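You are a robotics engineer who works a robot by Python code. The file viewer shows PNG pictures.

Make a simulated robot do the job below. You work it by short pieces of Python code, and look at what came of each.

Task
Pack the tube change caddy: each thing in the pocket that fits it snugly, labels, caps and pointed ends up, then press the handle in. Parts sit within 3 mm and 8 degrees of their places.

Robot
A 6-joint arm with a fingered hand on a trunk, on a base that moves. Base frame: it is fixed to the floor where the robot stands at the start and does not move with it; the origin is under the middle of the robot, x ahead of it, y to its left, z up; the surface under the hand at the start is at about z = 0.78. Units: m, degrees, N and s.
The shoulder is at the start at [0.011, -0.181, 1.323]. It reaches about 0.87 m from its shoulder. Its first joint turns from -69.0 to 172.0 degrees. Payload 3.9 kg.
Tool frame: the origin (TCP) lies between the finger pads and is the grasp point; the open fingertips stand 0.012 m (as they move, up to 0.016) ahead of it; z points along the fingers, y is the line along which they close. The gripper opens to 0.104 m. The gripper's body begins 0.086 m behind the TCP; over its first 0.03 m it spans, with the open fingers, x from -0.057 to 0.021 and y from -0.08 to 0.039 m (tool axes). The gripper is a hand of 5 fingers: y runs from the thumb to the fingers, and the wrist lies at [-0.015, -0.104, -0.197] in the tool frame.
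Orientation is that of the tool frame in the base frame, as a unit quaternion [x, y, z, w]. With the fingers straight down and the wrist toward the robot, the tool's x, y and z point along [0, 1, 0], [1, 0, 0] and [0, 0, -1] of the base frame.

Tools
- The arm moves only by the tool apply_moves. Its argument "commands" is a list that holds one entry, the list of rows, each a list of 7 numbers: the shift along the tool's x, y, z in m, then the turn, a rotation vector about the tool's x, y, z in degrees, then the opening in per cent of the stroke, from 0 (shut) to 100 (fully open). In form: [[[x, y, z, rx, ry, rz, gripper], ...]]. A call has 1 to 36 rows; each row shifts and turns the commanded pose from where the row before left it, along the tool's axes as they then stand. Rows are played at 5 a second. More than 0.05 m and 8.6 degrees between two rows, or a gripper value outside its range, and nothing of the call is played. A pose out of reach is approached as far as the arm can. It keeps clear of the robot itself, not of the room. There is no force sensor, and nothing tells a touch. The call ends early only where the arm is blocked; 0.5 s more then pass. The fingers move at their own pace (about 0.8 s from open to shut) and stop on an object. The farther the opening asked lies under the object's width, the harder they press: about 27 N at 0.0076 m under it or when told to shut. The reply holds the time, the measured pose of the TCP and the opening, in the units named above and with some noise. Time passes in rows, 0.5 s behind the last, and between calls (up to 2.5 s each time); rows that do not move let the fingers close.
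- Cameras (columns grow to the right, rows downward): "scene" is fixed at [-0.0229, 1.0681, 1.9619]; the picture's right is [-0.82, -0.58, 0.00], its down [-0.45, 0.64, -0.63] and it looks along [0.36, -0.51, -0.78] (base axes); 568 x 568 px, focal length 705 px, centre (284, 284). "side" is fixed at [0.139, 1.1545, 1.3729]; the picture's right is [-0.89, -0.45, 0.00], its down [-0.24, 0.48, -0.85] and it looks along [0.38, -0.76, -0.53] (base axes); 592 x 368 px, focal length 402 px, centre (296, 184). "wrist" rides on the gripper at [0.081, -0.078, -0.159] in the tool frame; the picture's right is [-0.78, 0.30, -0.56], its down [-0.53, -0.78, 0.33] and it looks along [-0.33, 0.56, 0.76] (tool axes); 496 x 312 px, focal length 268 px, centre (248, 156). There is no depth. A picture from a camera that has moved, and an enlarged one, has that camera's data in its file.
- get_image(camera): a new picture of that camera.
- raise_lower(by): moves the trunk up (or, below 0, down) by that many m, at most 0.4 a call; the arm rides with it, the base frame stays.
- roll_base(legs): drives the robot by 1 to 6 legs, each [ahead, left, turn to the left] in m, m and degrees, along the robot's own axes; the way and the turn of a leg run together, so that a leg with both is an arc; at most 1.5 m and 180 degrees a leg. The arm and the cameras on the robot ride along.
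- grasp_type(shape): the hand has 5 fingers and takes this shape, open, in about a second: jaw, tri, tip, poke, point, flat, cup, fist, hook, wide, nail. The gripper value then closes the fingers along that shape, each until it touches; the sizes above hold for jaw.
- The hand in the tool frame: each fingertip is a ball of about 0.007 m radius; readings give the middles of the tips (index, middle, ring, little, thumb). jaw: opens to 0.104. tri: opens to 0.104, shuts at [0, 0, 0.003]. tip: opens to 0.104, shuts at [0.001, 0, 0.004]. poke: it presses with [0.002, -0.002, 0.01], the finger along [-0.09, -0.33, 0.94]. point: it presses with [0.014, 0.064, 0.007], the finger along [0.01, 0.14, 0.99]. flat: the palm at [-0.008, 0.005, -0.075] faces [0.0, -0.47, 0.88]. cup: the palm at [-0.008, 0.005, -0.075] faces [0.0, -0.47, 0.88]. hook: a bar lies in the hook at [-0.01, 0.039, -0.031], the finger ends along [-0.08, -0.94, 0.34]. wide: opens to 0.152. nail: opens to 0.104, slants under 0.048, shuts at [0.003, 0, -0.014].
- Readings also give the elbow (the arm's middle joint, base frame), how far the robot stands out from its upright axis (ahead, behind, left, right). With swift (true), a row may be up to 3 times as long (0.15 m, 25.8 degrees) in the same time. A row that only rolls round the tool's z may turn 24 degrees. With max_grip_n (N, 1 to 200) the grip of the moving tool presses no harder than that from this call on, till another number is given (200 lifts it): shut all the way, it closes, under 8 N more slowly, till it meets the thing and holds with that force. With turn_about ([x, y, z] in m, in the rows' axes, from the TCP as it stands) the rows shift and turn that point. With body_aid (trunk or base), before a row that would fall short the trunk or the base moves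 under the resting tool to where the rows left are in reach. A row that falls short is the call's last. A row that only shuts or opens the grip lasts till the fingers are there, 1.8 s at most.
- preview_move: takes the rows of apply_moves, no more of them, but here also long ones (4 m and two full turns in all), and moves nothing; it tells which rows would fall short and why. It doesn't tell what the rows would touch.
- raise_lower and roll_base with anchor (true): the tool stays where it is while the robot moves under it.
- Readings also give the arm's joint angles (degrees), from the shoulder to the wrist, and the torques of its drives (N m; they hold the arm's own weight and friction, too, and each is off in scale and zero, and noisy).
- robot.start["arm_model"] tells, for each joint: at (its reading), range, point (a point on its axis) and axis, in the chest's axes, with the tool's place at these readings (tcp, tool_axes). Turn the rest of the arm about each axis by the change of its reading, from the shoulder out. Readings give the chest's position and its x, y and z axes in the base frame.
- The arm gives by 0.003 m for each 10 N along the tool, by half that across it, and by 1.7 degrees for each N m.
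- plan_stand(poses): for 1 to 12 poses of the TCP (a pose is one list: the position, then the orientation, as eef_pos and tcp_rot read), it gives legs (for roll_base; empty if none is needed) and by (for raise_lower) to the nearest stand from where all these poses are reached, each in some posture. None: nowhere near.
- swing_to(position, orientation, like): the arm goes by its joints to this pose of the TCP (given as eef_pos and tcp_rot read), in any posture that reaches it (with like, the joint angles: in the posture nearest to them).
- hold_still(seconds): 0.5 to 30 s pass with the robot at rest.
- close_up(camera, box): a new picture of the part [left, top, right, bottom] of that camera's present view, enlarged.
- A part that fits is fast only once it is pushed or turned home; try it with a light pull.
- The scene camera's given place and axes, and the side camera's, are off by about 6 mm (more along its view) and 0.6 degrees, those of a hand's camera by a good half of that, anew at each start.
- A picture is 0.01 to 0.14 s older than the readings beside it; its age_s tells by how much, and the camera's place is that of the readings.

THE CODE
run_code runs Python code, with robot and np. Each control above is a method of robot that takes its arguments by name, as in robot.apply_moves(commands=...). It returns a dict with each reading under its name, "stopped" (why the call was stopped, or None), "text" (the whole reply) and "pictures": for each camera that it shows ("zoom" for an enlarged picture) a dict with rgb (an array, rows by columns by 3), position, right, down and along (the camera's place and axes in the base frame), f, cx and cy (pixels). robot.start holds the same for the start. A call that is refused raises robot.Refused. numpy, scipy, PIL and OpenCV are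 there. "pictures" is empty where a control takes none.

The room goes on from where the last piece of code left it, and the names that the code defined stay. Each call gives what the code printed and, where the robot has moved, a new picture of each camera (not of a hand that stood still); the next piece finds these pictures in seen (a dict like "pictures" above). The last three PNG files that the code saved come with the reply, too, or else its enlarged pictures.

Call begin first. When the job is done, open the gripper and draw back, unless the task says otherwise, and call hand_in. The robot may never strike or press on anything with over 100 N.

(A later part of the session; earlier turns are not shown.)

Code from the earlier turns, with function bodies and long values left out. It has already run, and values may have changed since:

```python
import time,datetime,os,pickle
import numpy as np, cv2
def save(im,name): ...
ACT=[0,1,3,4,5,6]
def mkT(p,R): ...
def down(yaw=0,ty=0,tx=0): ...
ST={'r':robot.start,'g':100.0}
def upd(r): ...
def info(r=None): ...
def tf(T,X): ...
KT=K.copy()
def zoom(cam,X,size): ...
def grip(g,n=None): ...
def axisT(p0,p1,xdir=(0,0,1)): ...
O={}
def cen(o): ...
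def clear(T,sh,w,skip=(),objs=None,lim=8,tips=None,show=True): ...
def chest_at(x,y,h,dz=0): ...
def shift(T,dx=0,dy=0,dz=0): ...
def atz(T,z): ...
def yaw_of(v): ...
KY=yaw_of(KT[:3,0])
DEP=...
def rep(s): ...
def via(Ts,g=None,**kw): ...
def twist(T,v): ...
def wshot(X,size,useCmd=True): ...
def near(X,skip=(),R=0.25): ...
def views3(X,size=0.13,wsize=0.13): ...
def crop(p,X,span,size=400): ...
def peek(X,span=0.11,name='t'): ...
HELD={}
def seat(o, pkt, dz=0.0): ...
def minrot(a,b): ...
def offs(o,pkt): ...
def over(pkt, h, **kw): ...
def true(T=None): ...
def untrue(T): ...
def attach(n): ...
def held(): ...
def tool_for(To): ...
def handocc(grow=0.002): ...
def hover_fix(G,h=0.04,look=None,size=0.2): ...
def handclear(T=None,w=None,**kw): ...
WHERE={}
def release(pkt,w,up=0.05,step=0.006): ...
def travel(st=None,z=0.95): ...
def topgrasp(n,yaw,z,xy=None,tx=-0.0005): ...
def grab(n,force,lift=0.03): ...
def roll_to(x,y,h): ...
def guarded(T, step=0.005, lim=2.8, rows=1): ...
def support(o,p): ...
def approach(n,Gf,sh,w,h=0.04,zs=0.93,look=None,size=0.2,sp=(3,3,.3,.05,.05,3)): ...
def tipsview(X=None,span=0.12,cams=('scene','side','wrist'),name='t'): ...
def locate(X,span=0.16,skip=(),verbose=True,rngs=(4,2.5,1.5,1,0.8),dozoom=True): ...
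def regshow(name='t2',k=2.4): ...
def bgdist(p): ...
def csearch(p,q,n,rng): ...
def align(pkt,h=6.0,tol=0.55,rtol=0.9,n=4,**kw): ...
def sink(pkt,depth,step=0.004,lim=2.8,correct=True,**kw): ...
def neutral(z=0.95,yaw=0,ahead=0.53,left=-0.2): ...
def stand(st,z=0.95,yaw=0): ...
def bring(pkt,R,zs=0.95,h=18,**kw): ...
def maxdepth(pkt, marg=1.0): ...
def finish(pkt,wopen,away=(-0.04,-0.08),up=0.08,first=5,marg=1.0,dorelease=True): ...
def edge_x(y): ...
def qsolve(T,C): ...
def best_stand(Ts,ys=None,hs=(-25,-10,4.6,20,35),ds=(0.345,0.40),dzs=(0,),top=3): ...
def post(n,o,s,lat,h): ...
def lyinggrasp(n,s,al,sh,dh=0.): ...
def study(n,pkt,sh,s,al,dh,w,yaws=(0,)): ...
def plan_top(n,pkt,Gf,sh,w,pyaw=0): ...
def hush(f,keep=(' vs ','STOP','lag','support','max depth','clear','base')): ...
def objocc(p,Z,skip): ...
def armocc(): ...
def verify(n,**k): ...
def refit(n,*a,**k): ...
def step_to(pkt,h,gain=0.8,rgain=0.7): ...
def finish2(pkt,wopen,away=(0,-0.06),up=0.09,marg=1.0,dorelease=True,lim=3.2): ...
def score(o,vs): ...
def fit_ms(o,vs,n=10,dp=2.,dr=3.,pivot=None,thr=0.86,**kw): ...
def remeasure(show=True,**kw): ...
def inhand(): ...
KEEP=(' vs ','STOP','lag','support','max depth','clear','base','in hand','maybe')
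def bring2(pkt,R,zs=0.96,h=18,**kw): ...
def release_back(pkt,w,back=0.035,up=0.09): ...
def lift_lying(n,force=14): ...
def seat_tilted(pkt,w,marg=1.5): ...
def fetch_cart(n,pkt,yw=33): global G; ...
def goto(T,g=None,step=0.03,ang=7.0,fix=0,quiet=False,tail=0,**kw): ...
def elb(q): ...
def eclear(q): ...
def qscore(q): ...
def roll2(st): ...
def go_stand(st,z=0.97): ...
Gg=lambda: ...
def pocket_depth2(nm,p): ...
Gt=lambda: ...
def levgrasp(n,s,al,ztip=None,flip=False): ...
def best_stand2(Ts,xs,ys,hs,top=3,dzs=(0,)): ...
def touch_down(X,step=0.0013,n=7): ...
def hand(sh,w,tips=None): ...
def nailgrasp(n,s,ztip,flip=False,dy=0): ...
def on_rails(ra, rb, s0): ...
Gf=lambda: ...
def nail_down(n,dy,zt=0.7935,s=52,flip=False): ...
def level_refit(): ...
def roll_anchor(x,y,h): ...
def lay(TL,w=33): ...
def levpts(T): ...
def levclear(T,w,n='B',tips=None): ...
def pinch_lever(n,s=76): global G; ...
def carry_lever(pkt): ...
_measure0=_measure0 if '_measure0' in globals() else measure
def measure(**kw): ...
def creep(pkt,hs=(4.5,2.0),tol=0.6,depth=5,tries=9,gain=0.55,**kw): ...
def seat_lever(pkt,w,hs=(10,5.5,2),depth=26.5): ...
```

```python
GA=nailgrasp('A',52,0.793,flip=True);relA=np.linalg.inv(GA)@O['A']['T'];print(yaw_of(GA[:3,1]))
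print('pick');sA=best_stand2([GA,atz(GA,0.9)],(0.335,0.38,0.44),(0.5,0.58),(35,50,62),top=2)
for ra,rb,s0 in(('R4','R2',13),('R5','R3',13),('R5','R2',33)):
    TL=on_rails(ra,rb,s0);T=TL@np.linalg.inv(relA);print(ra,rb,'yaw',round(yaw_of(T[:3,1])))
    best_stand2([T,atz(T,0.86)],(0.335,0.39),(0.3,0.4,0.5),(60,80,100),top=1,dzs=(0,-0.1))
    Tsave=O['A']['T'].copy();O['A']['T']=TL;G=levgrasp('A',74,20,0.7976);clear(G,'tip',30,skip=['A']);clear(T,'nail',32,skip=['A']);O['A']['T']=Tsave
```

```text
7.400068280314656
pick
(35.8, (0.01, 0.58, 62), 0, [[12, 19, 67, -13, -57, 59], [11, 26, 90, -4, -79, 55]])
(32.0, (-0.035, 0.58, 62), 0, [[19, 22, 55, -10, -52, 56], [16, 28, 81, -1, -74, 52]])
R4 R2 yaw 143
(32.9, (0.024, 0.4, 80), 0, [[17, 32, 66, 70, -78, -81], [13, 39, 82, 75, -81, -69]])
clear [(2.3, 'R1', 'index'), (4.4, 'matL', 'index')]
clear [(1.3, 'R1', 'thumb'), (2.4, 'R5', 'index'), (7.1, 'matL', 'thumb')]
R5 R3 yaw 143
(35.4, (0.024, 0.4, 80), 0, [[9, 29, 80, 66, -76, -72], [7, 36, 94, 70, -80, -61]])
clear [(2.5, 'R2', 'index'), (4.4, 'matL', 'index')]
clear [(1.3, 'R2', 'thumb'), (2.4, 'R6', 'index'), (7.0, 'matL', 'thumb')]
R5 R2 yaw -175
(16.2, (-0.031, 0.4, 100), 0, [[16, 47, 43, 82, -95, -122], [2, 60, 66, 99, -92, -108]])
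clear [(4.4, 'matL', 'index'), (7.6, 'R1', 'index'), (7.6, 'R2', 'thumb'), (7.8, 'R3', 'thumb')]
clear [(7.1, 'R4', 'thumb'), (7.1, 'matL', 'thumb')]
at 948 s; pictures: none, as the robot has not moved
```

```python
import inspect
names=['approach','nailgrasp','nail_down','level_refit','lay','pinch_lever','carry_lever','seat_lever','on_rails','go_stand','roll_anchor','roll_to','levgrasp','levclear']
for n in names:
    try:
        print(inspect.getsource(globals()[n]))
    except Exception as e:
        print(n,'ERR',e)
info()
```

```text
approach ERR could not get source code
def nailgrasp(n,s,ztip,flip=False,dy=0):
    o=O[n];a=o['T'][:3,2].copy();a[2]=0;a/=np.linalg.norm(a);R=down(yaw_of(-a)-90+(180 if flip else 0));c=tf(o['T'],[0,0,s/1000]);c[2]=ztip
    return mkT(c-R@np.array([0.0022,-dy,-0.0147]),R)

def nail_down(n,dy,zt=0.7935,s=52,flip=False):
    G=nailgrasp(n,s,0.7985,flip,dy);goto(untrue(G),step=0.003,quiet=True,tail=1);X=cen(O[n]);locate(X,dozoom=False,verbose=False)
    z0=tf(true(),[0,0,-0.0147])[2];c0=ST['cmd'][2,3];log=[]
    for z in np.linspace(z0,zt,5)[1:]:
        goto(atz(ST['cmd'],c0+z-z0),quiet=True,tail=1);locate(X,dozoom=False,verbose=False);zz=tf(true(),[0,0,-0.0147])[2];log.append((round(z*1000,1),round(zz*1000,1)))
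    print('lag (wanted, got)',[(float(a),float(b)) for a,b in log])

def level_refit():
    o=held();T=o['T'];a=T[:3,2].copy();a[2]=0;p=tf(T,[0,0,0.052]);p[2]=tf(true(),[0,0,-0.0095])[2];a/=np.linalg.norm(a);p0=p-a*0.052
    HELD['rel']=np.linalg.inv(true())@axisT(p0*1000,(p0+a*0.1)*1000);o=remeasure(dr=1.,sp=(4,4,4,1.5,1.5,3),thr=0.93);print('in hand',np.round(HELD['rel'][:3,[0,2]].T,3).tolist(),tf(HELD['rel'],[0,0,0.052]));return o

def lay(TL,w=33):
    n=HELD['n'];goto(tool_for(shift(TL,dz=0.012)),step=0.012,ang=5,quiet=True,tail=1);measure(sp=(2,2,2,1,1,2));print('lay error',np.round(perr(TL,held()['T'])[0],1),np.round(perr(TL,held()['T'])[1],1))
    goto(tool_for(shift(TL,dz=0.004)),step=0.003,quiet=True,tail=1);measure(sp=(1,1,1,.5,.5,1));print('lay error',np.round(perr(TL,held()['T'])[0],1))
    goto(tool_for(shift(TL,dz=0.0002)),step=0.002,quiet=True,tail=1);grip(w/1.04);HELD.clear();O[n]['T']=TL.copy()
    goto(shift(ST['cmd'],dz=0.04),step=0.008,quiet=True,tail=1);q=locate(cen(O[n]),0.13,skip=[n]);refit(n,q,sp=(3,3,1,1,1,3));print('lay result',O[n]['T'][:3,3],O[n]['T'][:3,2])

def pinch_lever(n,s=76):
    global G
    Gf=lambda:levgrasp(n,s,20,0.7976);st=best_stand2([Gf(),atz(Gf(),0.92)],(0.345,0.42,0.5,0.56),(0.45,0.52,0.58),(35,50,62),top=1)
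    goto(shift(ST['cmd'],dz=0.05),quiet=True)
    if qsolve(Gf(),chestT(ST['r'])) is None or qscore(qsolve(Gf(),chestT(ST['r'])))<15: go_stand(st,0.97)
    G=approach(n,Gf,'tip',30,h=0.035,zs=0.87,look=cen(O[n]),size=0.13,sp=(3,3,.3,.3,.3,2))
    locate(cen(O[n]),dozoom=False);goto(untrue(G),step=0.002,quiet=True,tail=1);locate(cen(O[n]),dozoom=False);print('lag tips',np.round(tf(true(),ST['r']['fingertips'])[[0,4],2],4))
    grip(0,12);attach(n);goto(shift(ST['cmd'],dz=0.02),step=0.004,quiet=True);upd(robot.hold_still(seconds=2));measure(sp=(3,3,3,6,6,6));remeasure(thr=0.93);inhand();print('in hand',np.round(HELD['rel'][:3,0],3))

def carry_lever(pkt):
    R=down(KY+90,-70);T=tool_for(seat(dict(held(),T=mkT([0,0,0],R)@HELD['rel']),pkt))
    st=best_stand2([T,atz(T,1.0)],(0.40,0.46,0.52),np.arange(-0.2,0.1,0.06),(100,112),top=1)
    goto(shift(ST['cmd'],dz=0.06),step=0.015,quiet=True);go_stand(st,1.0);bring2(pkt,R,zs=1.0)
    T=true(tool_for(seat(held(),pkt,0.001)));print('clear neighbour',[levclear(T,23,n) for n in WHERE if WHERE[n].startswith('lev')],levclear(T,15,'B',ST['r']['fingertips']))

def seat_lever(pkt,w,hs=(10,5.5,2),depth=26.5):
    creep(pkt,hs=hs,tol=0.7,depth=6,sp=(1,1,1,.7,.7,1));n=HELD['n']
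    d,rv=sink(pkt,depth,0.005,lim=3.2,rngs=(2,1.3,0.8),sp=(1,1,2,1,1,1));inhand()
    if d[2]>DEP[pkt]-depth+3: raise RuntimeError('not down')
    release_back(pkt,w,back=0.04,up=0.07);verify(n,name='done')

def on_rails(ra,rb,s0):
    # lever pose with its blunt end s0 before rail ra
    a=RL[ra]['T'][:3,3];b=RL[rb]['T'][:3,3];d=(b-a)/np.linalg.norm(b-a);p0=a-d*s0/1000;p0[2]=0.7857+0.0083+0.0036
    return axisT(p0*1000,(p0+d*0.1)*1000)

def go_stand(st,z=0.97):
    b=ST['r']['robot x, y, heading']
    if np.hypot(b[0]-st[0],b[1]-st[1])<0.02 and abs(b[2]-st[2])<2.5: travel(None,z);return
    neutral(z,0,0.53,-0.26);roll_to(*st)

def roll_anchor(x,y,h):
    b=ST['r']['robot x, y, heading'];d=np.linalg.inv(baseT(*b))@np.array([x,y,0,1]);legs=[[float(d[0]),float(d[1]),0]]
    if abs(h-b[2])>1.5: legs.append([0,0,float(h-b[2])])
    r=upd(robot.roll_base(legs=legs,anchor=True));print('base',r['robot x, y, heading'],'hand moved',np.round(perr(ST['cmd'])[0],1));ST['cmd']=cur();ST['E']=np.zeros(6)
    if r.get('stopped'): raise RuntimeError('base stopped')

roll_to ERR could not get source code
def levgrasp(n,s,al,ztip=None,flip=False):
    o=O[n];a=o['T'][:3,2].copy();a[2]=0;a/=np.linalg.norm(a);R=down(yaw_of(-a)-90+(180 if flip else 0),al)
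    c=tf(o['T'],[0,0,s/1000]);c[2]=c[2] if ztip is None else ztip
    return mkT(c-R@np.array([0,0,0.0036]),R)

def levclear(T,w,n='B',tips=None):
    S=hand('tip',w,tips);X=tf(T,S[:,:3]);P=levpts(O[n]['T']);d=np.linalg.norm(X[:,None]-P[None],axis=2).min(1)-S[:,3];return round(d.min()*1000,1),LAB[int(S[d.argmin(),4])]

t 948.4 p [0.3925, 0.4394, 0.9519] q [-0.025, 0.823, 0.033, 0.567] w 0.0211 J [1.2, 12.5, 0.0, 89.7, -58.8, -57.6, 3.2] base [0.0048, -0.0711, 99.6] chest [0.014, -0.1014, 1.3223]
at 948 s; pictures: none, as the robot has not moved
```

```python
import types
fs=[k for k,v in globals().items() if isinstance(v,types.FunctionType)]
have=[];no=[]
for n in fs:
    try: inspect.getsource(globals()[n]);have.append(n)
    except Exception: no.append(n+str(inspect.signature(globals()[n])))
print(have);print(no)
```

```text
['ray', 'onz', 'proj', 'tri', 'least_squares', 'rect', 'map_coordinates', 'gaussian_filter', 'model', 'fit_view', 'unpack', 'res_all', 'f', 'calib', 't2', 'zoom', 'grip', 'shape', 'toolplane', 'up', 'add', 'hand', 'pocket_depth', 'resync', 'jac', 'fine', 'jerr', 'rep', 'via', 'twist', 'wshot', 'near', 'views3', 'crop', 'peek', 'measure', 'verify', 'refit', 'Gf', 'tipsview', 'regshow', 'qscore', 'post', 'lyinggrasp', 'study', 'plan_top', 'go_stand', 'hush', 'creep', 'bring2', 'release_back', 'lift_lying', 'seat_tilted', 'fetch_cart', 'elb', 'eclear', 'roll2', 'Gg', 'Gt', 'pocket_depth2', 'levgrasp', 'best_stand2', 'touch_down', 'seat_lever', 'nailgrasp', 'on_rails', 'nail_down', 'level_refit', 'roll_anchor', 'lay', 'levpts', 'levclear', 'pinch_lever', 'carry_lever']
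['mosaic(cam, box, k)', 'save(im, name)', 'rodr(a, th)', 'fkc(q, full=False)', 'mkT(p, R)', 'chestT(r)', 'poseT(r)', 'ik(T, C, q0, it=60)', 'margin(q)', 'allik(T, C, n=24, seed=0)', 'Rz(a)', 'Ry(a)', 'Rx(a)', 'down(yaw=0, ty=0, tx=0)', 'upd(r)', 'cur()', 'info(r=None)', 'rows_between(A, B, g, step=0.03, ang=7.0, nmin=1)', 'play(rows, **kw)', 'perr(T, A=None)', 'checkpath(A, B, n=8, q=None, C=None)', 'goto(T, g=None, step=0.03, ang=7.0, fix=0, quiet=False, tail=0, **kw)', 'wimg(box=None)', 'cen(o)', 'camT(p)', 'dT(v)', 'withT(p, T)', 'tf(T, X)', 'outline(kind, cx, cy, a, b=None, ds=0.002)', 'edge_search(p, X, N, rng, chan=None, sign=1, thr=6, sig=0.7, mask=None)', 'lathe(prof, n=72)', 'cyl(d, z0, z1, c=0.8)', 'rbox(a, b, z0, z1, r=0.0, cx=0, cy=0)', 'hexp(af, z0, z1)', 'lever(d)', 'silh(p, parts, T, ds)', 'csearch(p, q, n, rng)', 'fit(o, views, rngs=(3, 2, 1.2, 0.8, 0.8), dims=False, sp=(5, 5, 5, 5, 5, 5), sd=2.0, zmax=None, zmin=None, pivot=None, verbose=True)', 'overlay(p, objs, size=330, pad=0.012, centre=None, span=None)', 'grid(ims, n)', 'axisT(p0, p1, xdir=(0, 0, 1))', 'occluder(T, sh, w, tips=None, grow=0.002)', 'shot(cam, X, size)', 'lookT(X, R, h=0.17, uv=(130, 150))', 'regview(p, objs, caddy=True, rngs=(4, 2.5, 1.5, 1, 0.8), sp=(3, 3, 3, 0.15, 0.15, 0.15), verbose=True)', 'planes(o)', 'ground(X)', 'clear(T, sh, w, skip=(), objs=None, lim=8, tips=None, show=True)', 'baseT(x, y, h)', 'chest_at(x, y, h, dz=0)', 'reach(T, st, dz=0)', 'roll_to(x, y, h)', 'shift(T, dx=0, dy=0, dz=0)', 'atz(T, z)', 'yaw_of(v)', 'pk(nm, dz=0)', 'hover_fix(G, h=0.04, look=None, size=0.2)', 'attach(n)', 'held()', 'seat(o, pkt, dz=0.0)', 'minrot(a, b)', 'tool_for(To)', 'offs(o, pkt)', 'over(pkt, h, **kw)', 'true(T=None)', 'untrue(T)', 'handocc(grow=0.002)', 'locate(X, span=0.16, skip=(), verbose=True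, rngs=(4, 2.5, 1.5, 1, 0.8), dozoom=True)', 'armocc()', 'handclear(T=None, w=None, **kw)', 'release(pkt, w, up=0.05, step=0.006)', 'travel(st=None, z=0.95)', 'topgrasp(n, yaw, z, xy=None, tx=-0.0005)', 'approach(n, Gf, sh, w, h=0.04, zs=0.93, look=None, size=0.2, sp=(3, 3, 0.3, 0.05, 0.05, 3))', 'grab(n, force, lift=0.03)', 'guarded(T, step=0.005, lim=2.8, rows=1)', 'support(o, p)', 'align(pkt, h=6.0, tol=0.55, rtol=0.9, n=4, **kw)', 'sink(pkt, depth, step=0.004, lim=2.8, correct=True, **kw)', 'bgdist(p)', 'neutral(z=0.95, yaw=0, ahead=0.53, left=-0.2)', 'stand(st, z=0.95, yaw=0)', 'bring(pkt, R, zs=0.95, h=18, **kw)', 'maxdepth(pkt, marg=1.0)', 'finish(pkt, wopen, away=(-0.04, -0.08), up=0.08, first=5, marg=1.0, dorelease=True)', 'edge_x(y)', 'qsolve(T, C)', 'best_stand(Ts, ys=None, hs=(-25, -10, 4.6, 20, 35), ds=(0.345, 0.4), dzs=(0,), top=3)', '_armocc0()', 'objocc(p, Z, skip)', "_verify0(n, cams=('scene', 'side'), wrist=True, name='t', rngs=(4, 2.5, 1.5, 1, 0.8), show=True)", "_refit0(n, w=None, cams=('scene', 'side'), sp=(3, 3, 0.3, 0.05, 0.05, 3), rngs=(3, 2, 1.2, 0.8), show=True)", 'step_to(pkt, h, gain=0.8, rgain=0.7)', 'finish2(pkt, wopen, away=(0, -0.06), up=0.09, marg=1.0, dorelease=True, lim=3.2)', 'score(o, vs)', 'fit_ms(o, vs, n=10, dp=2.0, dr=3.0, pivot=None, thr=0.86, **kw)', 'remeasure(show=True, **kw)', 'inhand()', '_hand0(sh, w, tips=None)', "_measure0(span=None, rngs=(3, 2, 1.3, 1, 0.8), sp=(3, 3, 3, 3, 3, 3), cams=('scene', 'side'), focus=None, show=True, wspan=None, skip=(), **kw)"]
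at 948 s; pictures: none, as the robot has not moved
```

```python
a=robot.get_image(camera='scene')['pictures']['scene'];save(cv2.resize(a['rgb'],None,fx=1.8,fy=1.8,interpolation=cv2.INTER_CUBIC),'ov')
q=zoom('scene',[0.55,0.74,0.79],0.32);save(cv2.resize(q['rgb'],None,fx=1.5,fy=1.5,interpolation=cv2.INTER_CUBIC),'ov2')
q=zoom('scene',[0.68,0.3,0.82],0.55);save(cv2.resize(q['rgb'],None,fx=1.8,fy=1.8,interpolation=cv2.INTER_CUBIC),'ov3')
```

```text
at 948 s; pictures: ov.png, ov2.png, ov3.png
```

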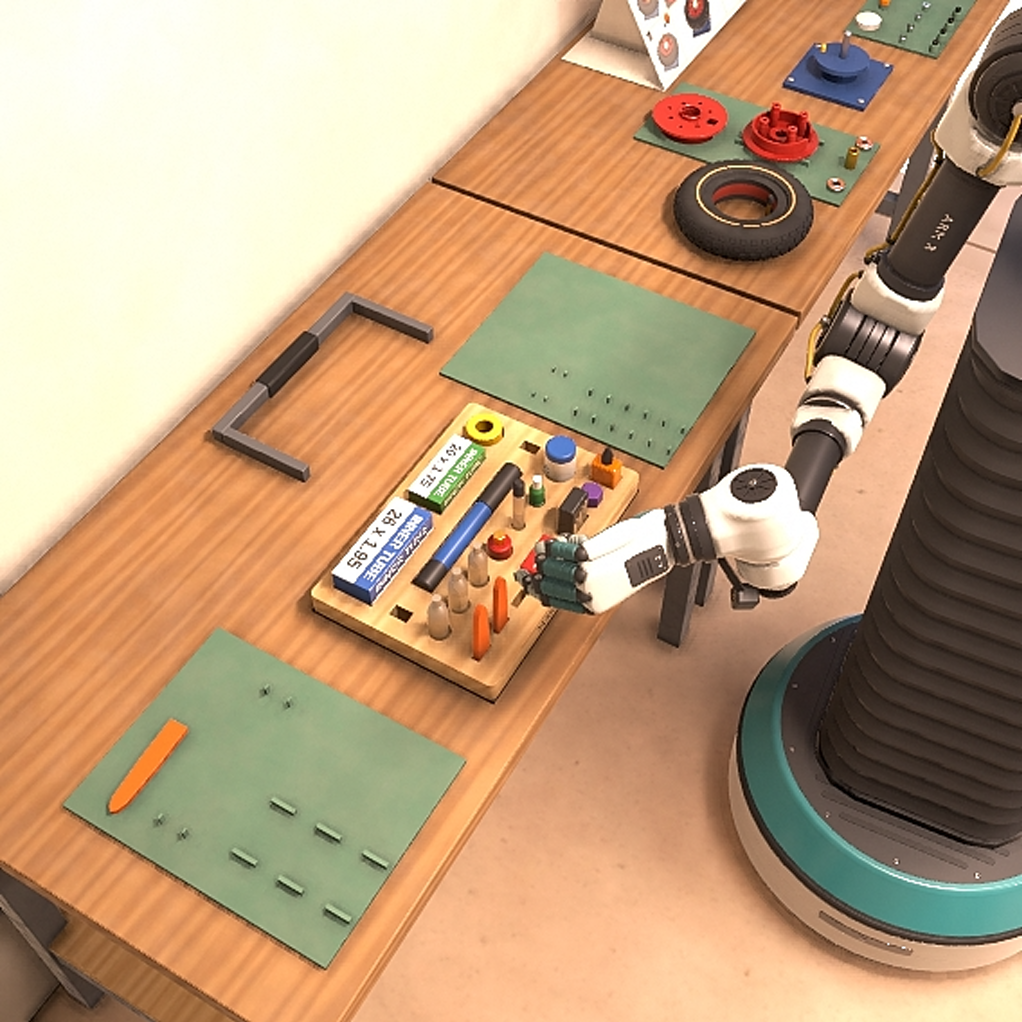

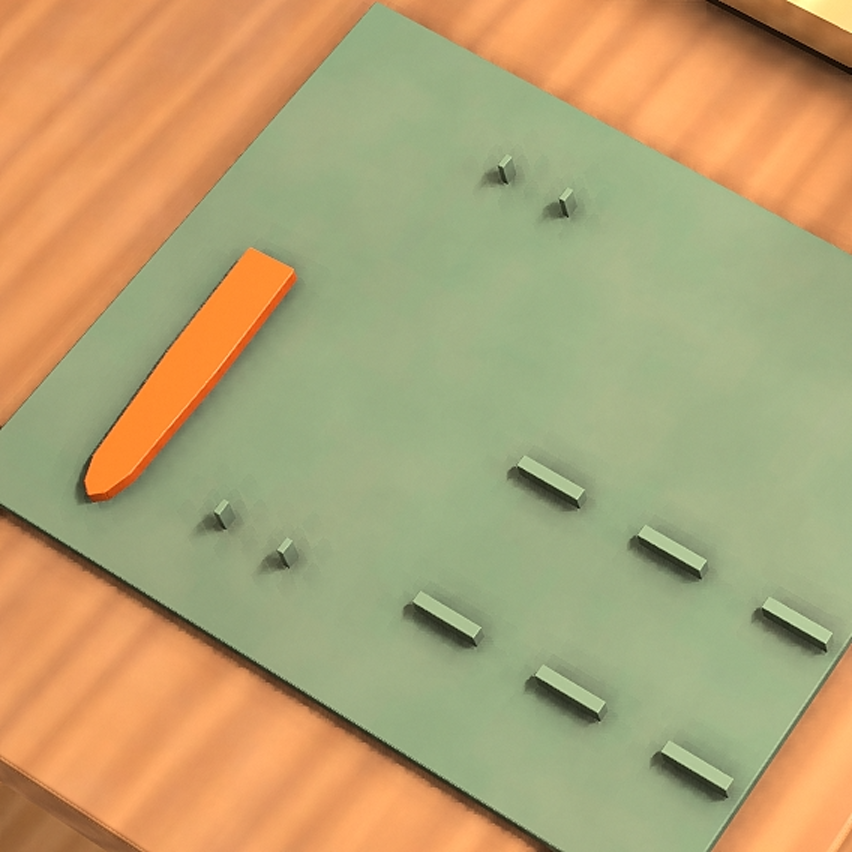

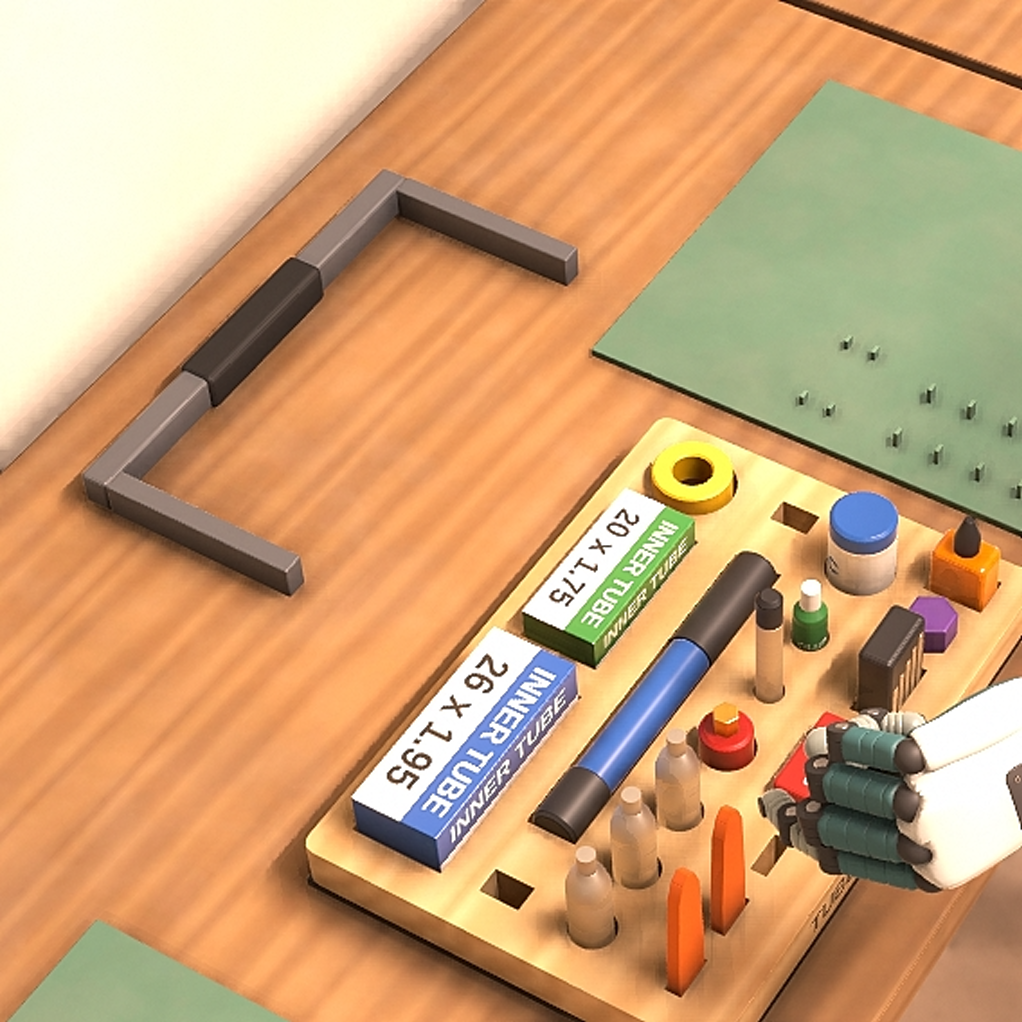

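```python
Gp=nailgrasp('A',52,0.7975,flip=True);rel=np.linalg.inv(Gp)@O['A']['T']
TL=on_rails('R5','R2',33);print(np.round(TL,4));Gl=TL@np.linalg.inv(rel);print(np.round(Gl,3))
print(np.round(Gp,3))
def chain(Ts,sts,q=None):
    for T,st in zip(Ts,sts):
        C=chest_at(*st);q=qsolve(T,C)
        print(np.round(T[:3,3],3),round(yaw_of(T[:3,1])),st,None if q is None else (np.round(q[ACT]).astype(int).tolist(),round(qscore(q),1)))
st=(0.0,0.58,62)
chain([Gp]+[mkT([0.55-0.11*k/6,0.77,0.83],down(7.4+177.6*k/6)) for k in range(7)],[st]*8)
st=(-0.031,0.4,100)
chain([mkT([0.44,0.76,0.83],down(7.4+177.6*k/6)) for k in range(7)],[st]*8)
st=(0.0,0.45,80)
chain([mkT([0.44,0.76,0.83],down(7.4+177.6*k/6)) for k in range(7)],[st]*8)
print(robot.start['arm_model'])
```

```text
[[ 0.     -0.9964  0.0843  0.432 ]
 [-0.0002 -0.0843 -0.9964  0.8196]
 [ 1.      0.     -0.0002  0.7976]
 [ 0.      0.      0.      1.    ]]
[[ 0.084 -0.995 -0.049  0.436]
 [-0.996 -0.084 -0.007  0.77 ]
 [ 0.003  0.049 -0.999  0.791]
 [ 0.     0.     0.     1.   ]]
[[-0.129  0.992  0.     0.639]
 [ 0.992  0.129  0.     0.771]
 [ 0.     0.    -1.     0.783]
 [ 0.     0.     0.     1.   ]]
[0.639 0.771 0.783] 7 (0.0, 0.58, 62) ([13, 20, 66, -12, -57, 58], np.float64(38.4))
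[0.55 0.77 0.83] 7 (0.0, 0.58, 62) ([2, 14, 92, -17, -73, 59], np.float64(37.3))
[0.532 0.77  0.83 ] 37 (0.0, 0.58, 62) ([-5, 21, 100, 2, -62, 33], np.float64(43.7))
[0.513 0.77  0.83 ] 67 (0.0, 0.58, 62) ([-9, 30, 104, 28, -56, 3], np.float64(39.8))
[0.495 0.77  0.83 ] 96 (0.0, 0.58, 62) ([-6, 37, 101, 55, -60, -32], np.float64(34.6))
[0.477 0.77  0.83 ] 126 (0.0, 0.58, 62) ([2, 36, 94, 69, -78, -63], np.float64(35.2))
[0.458 0.77  0.83 ] 155 (0.0, 0.58, 62) ([12, 30, 86, 67, -100, -89], np.float64(15.4))
[0.44 0.77 0.83] -175 (0.0, 0.58, 62) None
[0.44 0.76 0.83] 7 (-0.031, 0.4, 100) ([-18, 39, 100, 1, -87, 104], np.float64(27.8))
[0.44 0.76 0.83] 37 (-0.031, 0.4, 100) ([-33, 50, 105, 3, -63, 93], np.float64(24.0))
[0.44 0.76 0.83] 67 (-0.031, 0.4, 100) ([-48, 65, 101, 0, -32, 92], np.float64(11.7))
[0.44 0.76 0.83] 96 (-0.031, 0.4, 100) None
[0.44 0.76 0.83] 126 (-0.031, 0.4, 100) ([-43, 83, 88, 137, -21, -74], np.float64(-2.2))
[0.44 0.76 0.83] 155 (-0.031, 0.4, 100) ([-20, 68, 77, 115, -58, -89], np.float64(9.3))
[0.44 0.76 0.83] -175 (-0.031, 0.4, 100) ([0, 57, 65, 95, -89, -110], np.float64(18.2))
[0.44 0.76 0.83] 7 (0.0, 0.45, 80) ([-1, 9, 96, -26, -84, 74], np.float64(24.4))
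[0.44 0.76 0.83] 37 (0.0, 0.45, 80) ([-9, 17, 104, -11, -69, 51], np.float64(39.9))
[0.44 0.76 0.83] 67 (0.0, 0.45, 80) ([-14, 29, 107, 12, -56, 26], np.float64(37.1))
[0.44 0.76 0.83] 96 (0.0, 0.45, 80) ([-14, 40, 105, 44, -50, -8], np.float64(31.8))
[0.44 0.76 0.83] 126 (0.0, 0.45, 80) ([-6, 45, 96, 71, -61, -48], np.float64(28.3))
[0.44 0.76 0.83] 155 (0.0, 0.45, 80) ([7, 40, 84, 76, -85, -80], np.float64(29.7))
[0.44 0.76 0.83] -175 (0.0, 0.45, 80) ([20, 32, 70, 65, -108, -109], np.float64(7.5))
{'at': [-5.0, 41.02, 0.0, 122.83, -149.85, 74.87, -158.41], 'range': [[-66.0, 170.0], [-23.0, 147.0], [0.0, 0.0], [2.0, 144.0], [-164.0, 164.0], [-115.0, 115.0], [-172.0, 172.0]], 'point': [[0.0401, -0.1076, 0.0014], [0.0401, -0.1773, 0.0016], [0.0335, -0.2427, -0.0728], [0.048, -0.3952, -0.2491], [0.1472, -0.3772, -0.237], [0.3089, -0.2463, -0.1824], [0.3422, -0.2465, -0.2262]], 'axis': [[0.0, -1.0, 0.003], [-0.9962, 0.0003, 0.0873], [0.0, 0.0, 0.0], [0.0573, -0.7525, 0.6561], [0.8728, 0.3568, 0.333], [-0.293, 0.9287, -0.2272], [0.6046, -0.0041, -0.7965]], 'slides': [False, False, False, False, False, False, False], 'tcp': [0.4141, -0.2323, -0.3793], 'tool_axes': [[0.0001, 1.0, -0.005], [1.0, -0.0001, 0.0035], [0.0035, -0.005, -1.0]]}
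at 948 s; pictures: none, as the robot has not moved
```

```python
T=O['A']['T'];p0=T[:3,3].copy();a=T[:3,2].copy();a[2]=0;a/=np.linalg.norm(a);p0[2]=0.7893;O['A']['T']=axisT(p0*1000,(p0+a*0.1)*1000)
goto(shift(ST['cmd'],dz=0.04),quiet=True)
go_stand((-0.01,0.57,62),1.0);info()
Gf=lambda:nailgrasp('A',52,0.7975,flip=True)
G=approach('A',Gf,'nail',31,h=0.035,look=cen(O['A']),size=0.13,sp=(3,3,.3,.3,.3,2));info();print(np.round(O['A']['T'],4))
```

```text
base [-0.005, 0.5547, 61.6]
t 958.9 p [0.477, 0.9, 0.9997] q [0.247, 0.969, 0.001, 0.0] w 0.0211 J [23.6, 5.9, 0.0, 105.0, 5.3, -91.1, 1.7] base [-0.005, 0.5547, 61.6] chest [-0.0147, 0.5271, 1.3221]
E [-0.32  1.62  2.35  0.01 -0.18  0.15] read-cmd [-0.7  1.2 -0.6] (141, 0.1)
A dx [-0.3  0.   0.5  0.   0.5  0.1] p [645.3 722.1 789.7]  res [(101, 0.22), (212, 0.19), (203, 0.07)]
support [(105, 0.96), (215, 0.99), (210, 0.98)]
clear [(4.5, 'matL', 'index')]
lag z [-0.4, -0.3, 0.0, -0.1]
t 967.8 p [0.639, 0.7699, 0.7809] q [0.659, 0.752, 0.001, 0.002] w 0.0314 J [17.7, 17.4, 0.0, 60.9, -14.7, -56.2, 58.1] base [-0.005, 0.5547, 61.7] chest [-0.0152, 0.5283, 1.3227]
[[ 0.0087  0.9914 -0.1308  0.6453]
 [-0.0006  0.1308  0.9914  0.7221]
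 [ 1.     -0.0086  0.0017  0.7897]
 [ 0.      0.      0.      1.    ]]
at 968 s; pictures: scene, wrist, side, pre.png
```

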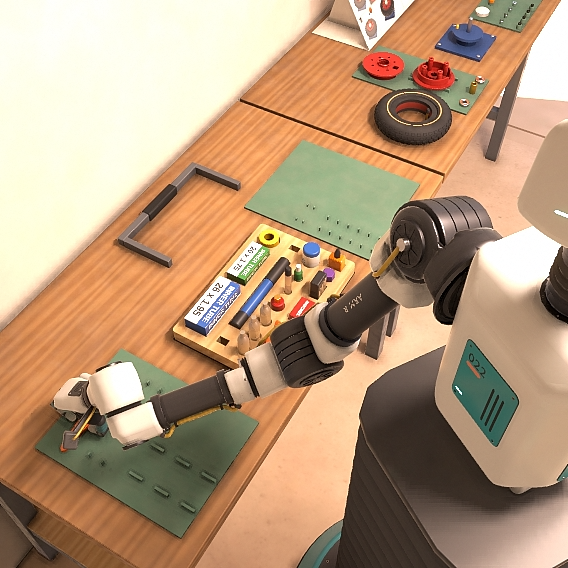

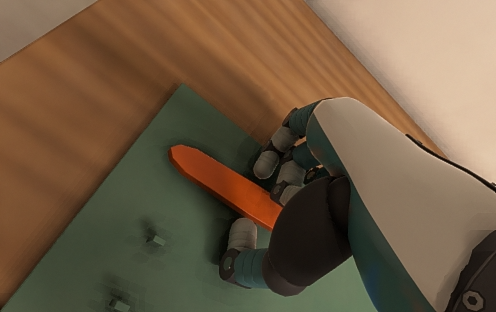

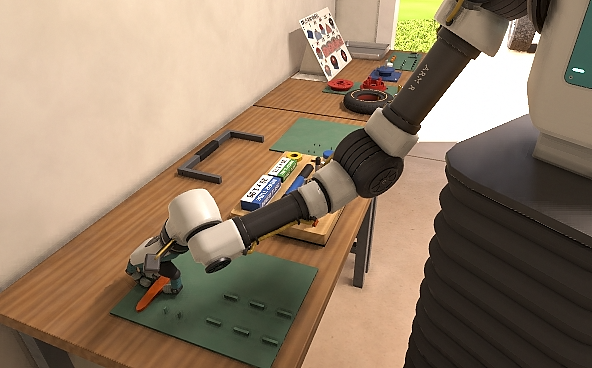

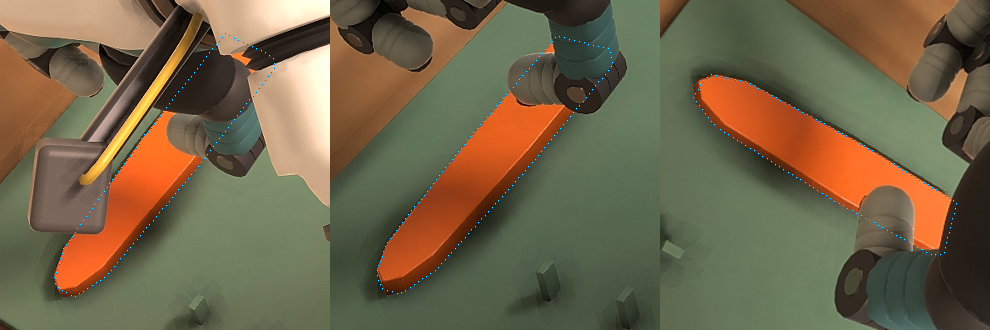

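```python
tp=np.array(ST['r']['fingertips']);print(np.round(tp*1000,1))
dy=-float(tp[0,1]+tp[4,1])/2;print(dy)
locate(cen(O['A']),dozoom=False)
print('tips in lever frame',np.round(tf(np.linalg.inv(O['A']['T'])@true(),tp)*1000,1))
nail_down('A',dy,flip=True)
print('tips in lever frame',np.round(tf(np.linalg.inv(O['A']['T'])@true(),ST['r']['fingertips'])*1000,1))
v=peek(tf(O['A']['T'],[0,0,0.052]),0.09)
```

```text
[[  2.5  22.9 -14.3]
 [ -9.1  -3.5 -46.7]
 [-24.8  -6.2 -55.1]
 [-36.3  -8.5 -61.9]
 [  1.9 -23.5 -15.3]]
0.0002999999999999999
E [-0.22  0.84  1.58  0.07 -0.43  0.22] read-cmd [-0.1  0.   0.4] (142, 0.06)
tips in lever frame [[  6.9  22.8  51.5]
 [ 38.9  -4.   39.9]
 [ 47.3  -6.8  24.3]
 [ 54.1  -9.2  12.8]
 [  7.3 -23.6  50.9]]
lag (wanted, got) [(797.9, 798.4), (796.4, 796.6), (795.0, 795.5), (793.5, 795.2)]
tips in lever frame [[  4.8  22.6  51.1]
 [ 37.4  -2.8  39.9]
 [ 45.7  -5.6  24.2]
 [ 52.5  -8.   12.7]
 [  6.2 -22.5  50.6]]
at 971 s; pictures: scene, wrist, side, t.png
```

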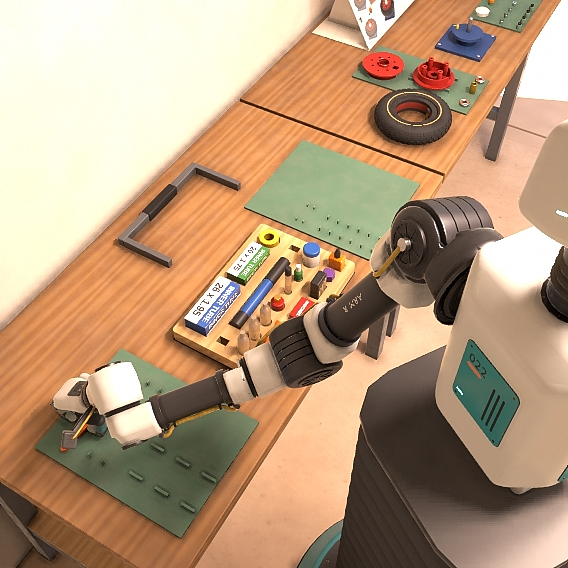

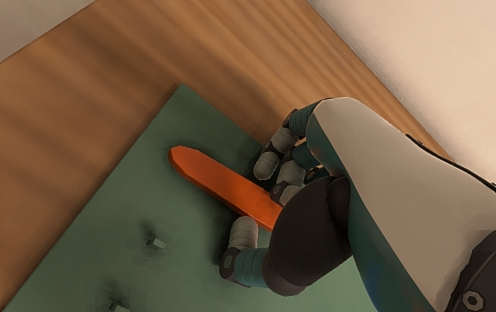

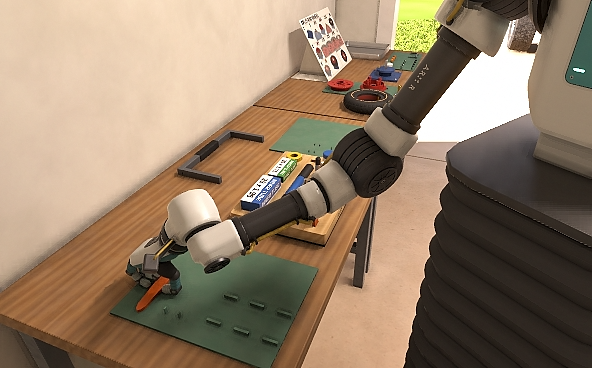

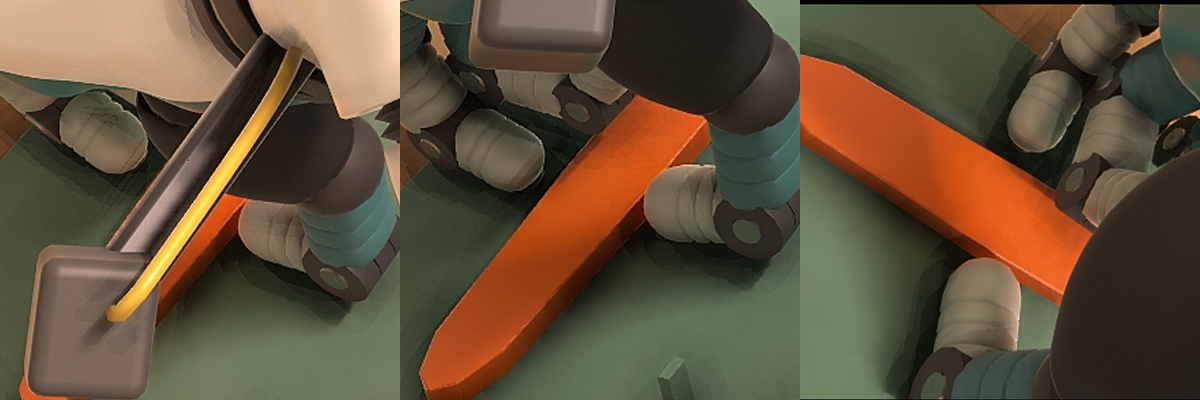

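```python
grip(0,5);upd(robot.hold_still(seconds=1));print(ST['r']['gripper_width']);attach('A')
goto(shift(ST['cmd'],dz=0.016),step=0.006,quiet=True,tail=1);print(ST['r']['gripper_width'],np.round(np.array(ST['r']['fingertips'])[[0,4]]*1000,1))
o=measure(sp=(3,3,3,4,4,4));o=level_refit();print(np.round(o['T'],4))
```

```text
w 0.0208 [[3.6, 15.0, -15.1], [-9.1, -3.5, -49.0], [-24.8, -6.8, -57.1], [-35.9, -8.2, -63.7], [3.2, -18.2, -16.0]]
0.0191
0.0183 [[  3.7  15.7 -14. ]
 [  3.3 -17.6 -15.1]]
E [-0.08 -0.39  2.9   0.04 -0.12 -0.08] read-cmd [-1.1 -1.4  1.1] (0, None)
A dx [ 3.2 -0.1 -4.9  0.4  3.6  0.8] p [648.7 721.5 798.7]  res [(9, 0.61), (153, 0.06), (108, 0.07)]
support ms 0.93 [(9, 1.0), (163, 0.93), (161, 0.93)]
in hand [[-0.022, 0.053, -0.998], [0.999, -0.024, -0.023]] [ 0.0029  0.0027 -0.0037]
[[ 0.061   0.9869 -0.1494  0.6493]
 [-0.0144  0.1506  0.9885  0.7221]
 [ 0.998  -0.0582  0.0234  0.7977]
 [ 0.      0.      0.      1.    ]]
at 974 s; pictures: scene, wrist, side, t.png
```

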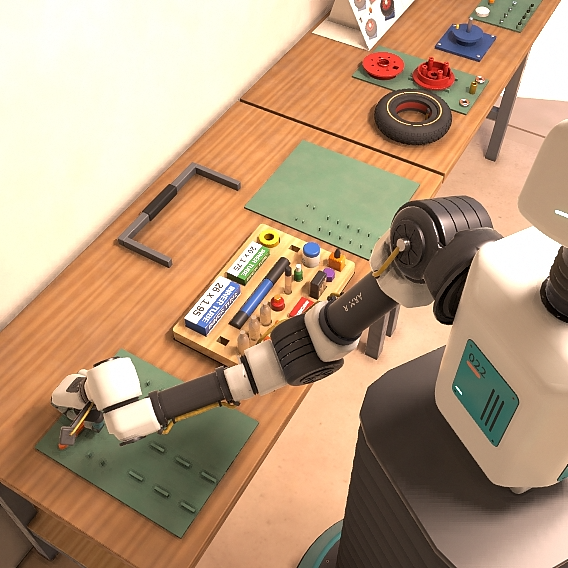

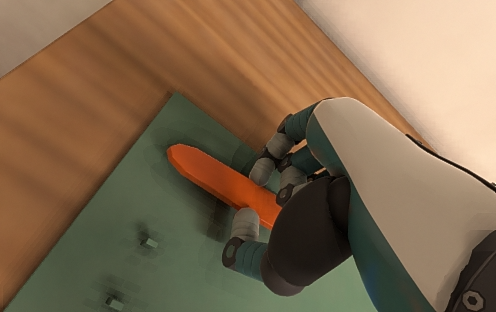

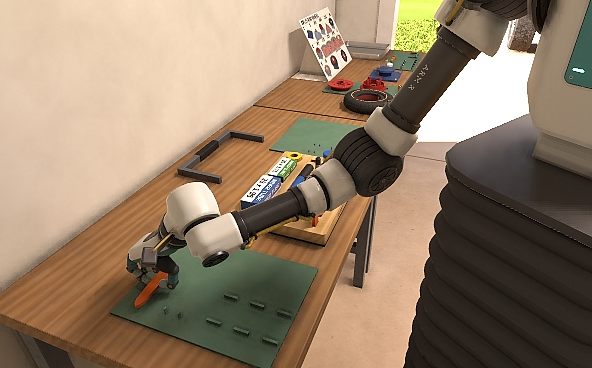

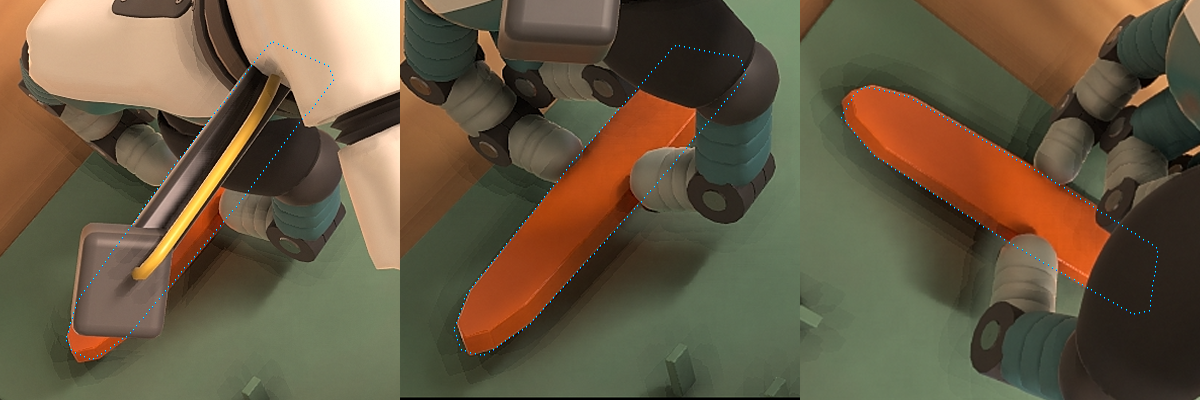

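```python
goto(shift(ST['cmd'],dz=0.014),step=0.006,quiet=True,tail=1);print(ST['r']['gripper_width'])
z=ST['cmd'][2,3];print(z)
goto(mkT([0.60,0.73,z],down(70)),step=0.01,ang=6,quiet=True,tail=1);info()
o=measure(sp=(3,3,3,4,4,4));o=level_refit();print(np.round(o['T'],4))
```

```text
0.0183
0.8063818522629218
t 977.8 p [0.5989, 0.7292, 0.8075] q [0.172, 0.985, 0.0, 0.002] w 0.0179 J [0.5, 37.0, 0.0, 85.2, 45.5, -50.3, -14.7] base [-0.005, 0.5547, 61.7] chest [-0.015, 0.5254, 1.3224]
E [-1.   -0.74  0.77  0.12 -0.24  0.22] read-cmd [-1.1 -0.8  1.1] (120, 0.06)
A dx [-2.1 -3.   6.4  3.2 -2.1 -0.6] p [644.2 712.8 817.3]  res [(146, 0.07), (131, 0.14), (146, 0.17)]
support ms 0.97 [(150, 0.97), (136, 0.99), (151, 0.95)]
in hand [[-0.006, -0.005, -1.0], [1.0, -0.015, -0.006]] [ 0.0038 -0.0009 -0.0103]
[[ 0.      0.3241 -0.946   0.6442]
 [-0.0093  0.946   0.3241  0.7128]
 [ 1.      0.0088  0.003   0.8173]
 [ 0.      0.      0.      1.    ]]
at 978 s; pictures: scene, wrist, side, t.png
```

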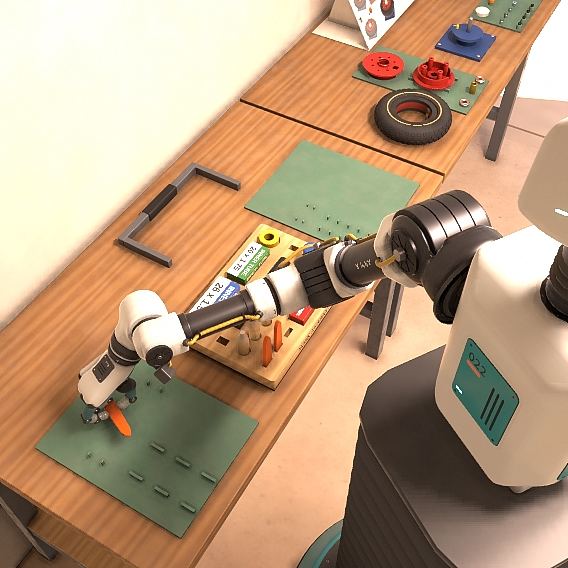

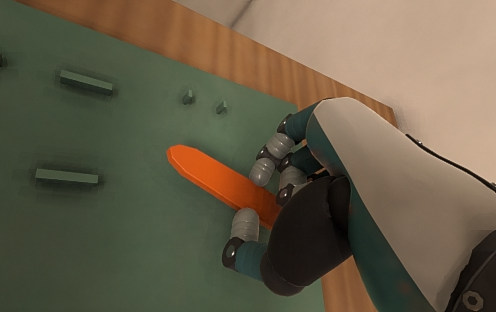

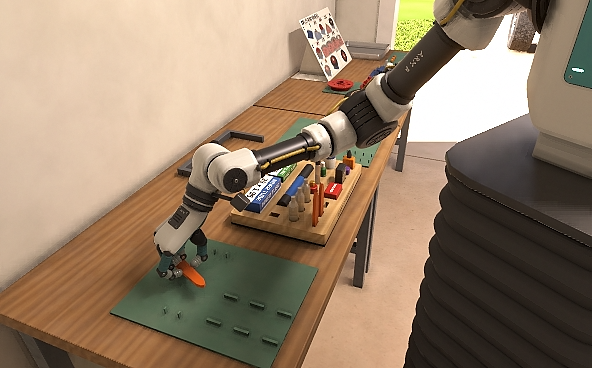

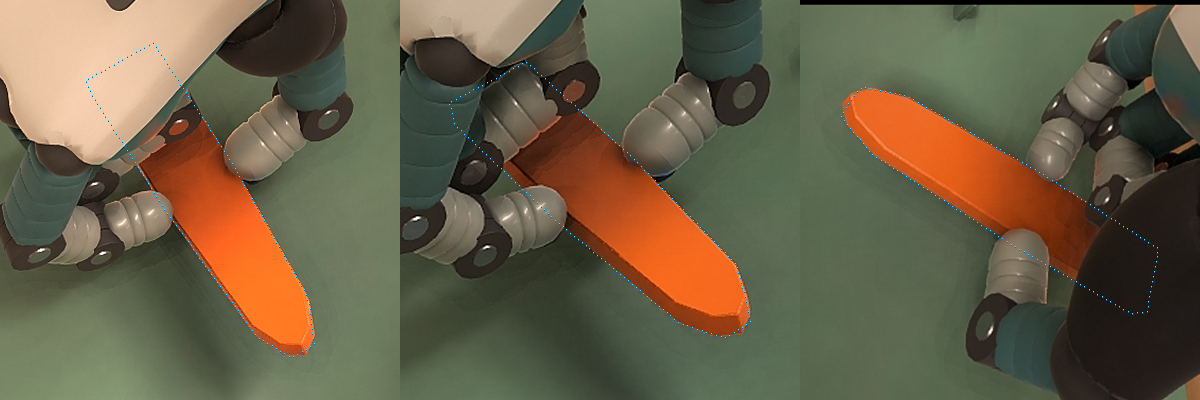

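```python
goto(mkT([0.46,0.755,z],down(135)),step=0.012,ang=6,quiet=True,tail=1);info()
TL=on_rails('R5','R2',33);Gl=tool_for(TL);print(np.round(Gl,3))
st=best_stand2([Gl,atz(Gl,0.85),mkT([0.45,0.76,z],down(160))],(0.345,0.38,0.42),(0.3,0.35,0.4,0.45,0.5),(80,88,95,102,110),top=6)
```

```text
t 980.8 p [0.4587, 0.7554, 0.8071] q [-0.383, 0.924, 0.0, 0.002] w 0.0172 J [6.8, 29.7, 0.0, 88.5, 64.9, -84.7, -74.3] base [-0.005, 0.5547, 61.7] chest [-0.0153, 0.5268, 1.322]
[[ 0.065 -0.998  0.001  0.436]
 [-0.998 -0.065  0.005  0.772]
 [-0.005 -0.001 -1.     0.787]
 [ 0.     0.     0.     1.   ]]
(21.5, (0.014, 0.4, 95), 0, [[12, 42, 63, 77, -93, -109], [6, 50, 77, 87, -93, -98], [-5, 53, 78, 93, -71, -85]])
(19.2, (-0.021, 0.4, 95), 0, [[19, 42, 51, 74, -95, -117], [10, 51, 69, 86, -96, -105], [0, 53, 69, 94, -75, -92]])
(18.9, (0.018, 0.35, 102), 0, [[15, 45, 53, 79, -90, -111], [6, 54, 70, 90, -90, -100], [-5, 56, 71, 98, -68, -87]])
(18.6, (-0.017, 0.35, 102), 0, [[27, 44, 33, 72, -93, -124], [12, 54, 60, 88, -94, -107], [0, 56, 61, 98, -73, -94]])
(18.1, (-0.069, 0.5, 88), 0, [[10, 46, 58, 78, -96, -121], [2, 56, 74, 91, -95, -110], [-6, 57, 70, 99, -76, -100]])
(17.9, (0.01, 0.45, 88), 0, [[11, 38, 70, 73, -96, -108], [6, 46, 83, 83, -97, -98], [-4, 50, 83, 88, -75, -85]])
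at 981 s; pictures: scene, wrist, side
```

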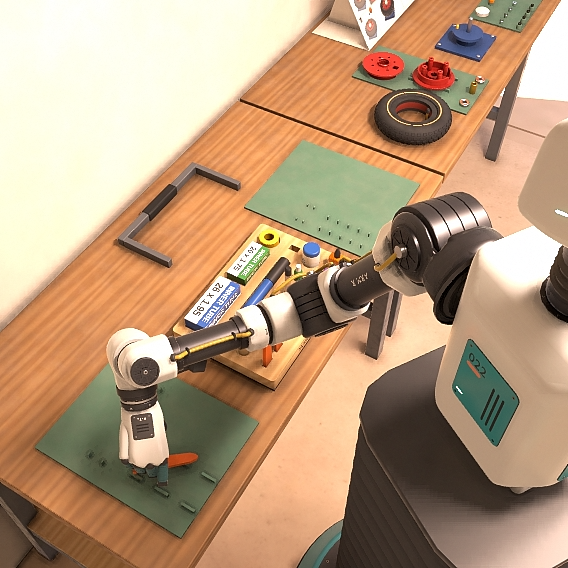

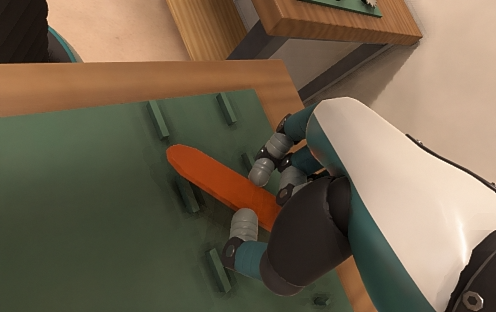

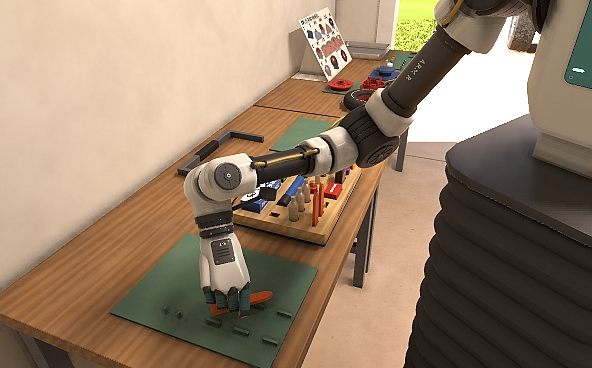

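```python
chain([mkT([0.455,0.758,z],down(145))]*3+[mkT([0.45,0.76,z],down(160))]*3,[(-0.005,0.555,62),(0,0.48,62),(0,0.48,78),(0,0.48,78),(0.005,0.41,78),(0.005,0.41,94)])
goto(mkT([0.455,0.758,z],down(145)),step=0.012,ang=6,quiet=True,tail=1)
roll_anchor(0,0.48,78);info()
goto(mkT([0.45,0.76,z],down(160)),step=0.012,ang=6,quiet=True,tail=1)
roll_anchor(0.005,0.41,94);info()
goto(atz(tool_for(TL),z),step=0.012,ang=5,quiet=True,tail=1);info()
o=measure(sp=(3,3,3,4,4,4));print('in hand',np.round(HELD['rel'][:3,[0,2]].T,3).tolist(),tf(HELD['rel'],[0,0,0.052]))
```

```text
[0.455 0.758 0.806] 145 (-0.005, 0.555, 62) ([11, 28, 84, 65, -91, -84], np.float64(23.5))
[0.455 0.758 0.806] 145 (0, 0.48, 62) ([23, 19, 70, 54, -93, -87], np.float64(22.0))
[0.455 0.758 0.806] 145 (0, 0.48, 78) ([1, 42, 85, 78, -76, -76], np.float64(30.5))
[0.45  0.76  0.806] 160 (0, 0.48, 78) ([8, 38, 79, 75, -88, -89], np.float64(26.5))
[0.45  0.76  0.806] 160 (0.005, 0.41, 78) ([24, 29, 63, 63, -92, -94], np.float64(22.5))
[0.45  0.76  0.806] 160 (0.005, 0.41, 94) ([-5, 53, 77, 93, -72, -87], np.float64(21.3))
base [-0.0017, 0.4795, 77.8] hand moved [ 1.   1.8 -1.6]
t 986.3 p [0.454, 0.7562, 0.808] q [-0.461, 0.887, 0.001, 0.003] w 0.0173 J [-0.2, 42.3, 0.0, 87.3, 77.3, -75.2, -74.3] base [-0.0017, 0.4795, 77.8] chest [-0.0005, 0.4517, 1.3229]
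base [0.0092, 0.4107, 94.0] hand moved [-0.8 -1.7  0.7]
t 992.3 p [0.4508, 0.7617, 0.8057] q [-0.573, 0.82, -0.001, -0.002] w 0.0183 J [-5.9, 53.5, 0.0, 79.0, 92.7, -71.2, -85.4] base [0.0092, 0.4107, 94.0] chest [0.0151, 0.3834, 1.3214]
t 994.0 p [0.4349, 0.7715, 0.805] q [0.732, -0.682, -0.002, -0.003] w 0.0183 J [7.5, 44.9, 0.0, 71.4, 80.4, -92.7, -104.3] base [0.0092, 0.4107, 93.9] chest [0.0149, 0.3834, 1.3214]
E [ 0.89 -1.54 -1.67  0.09  0.27  0.07] read-cmd [-0.4 -0.1 -1.4] (132, 0.18)
A dx [-0.3  0.7 -0.4  1.8  0.5 -0.9] p [433.7 818.8 816.8]  res [(75, 0.19), (71, 0.1), (145, 0.14)]
in hand [[0.026, -0.011, -1.0], [1.0, 0.001, 0.026]] [ 0.0031 -0.0009 -0.0103]
at 994 s; pictures: scene, wrist, side, t.png
```

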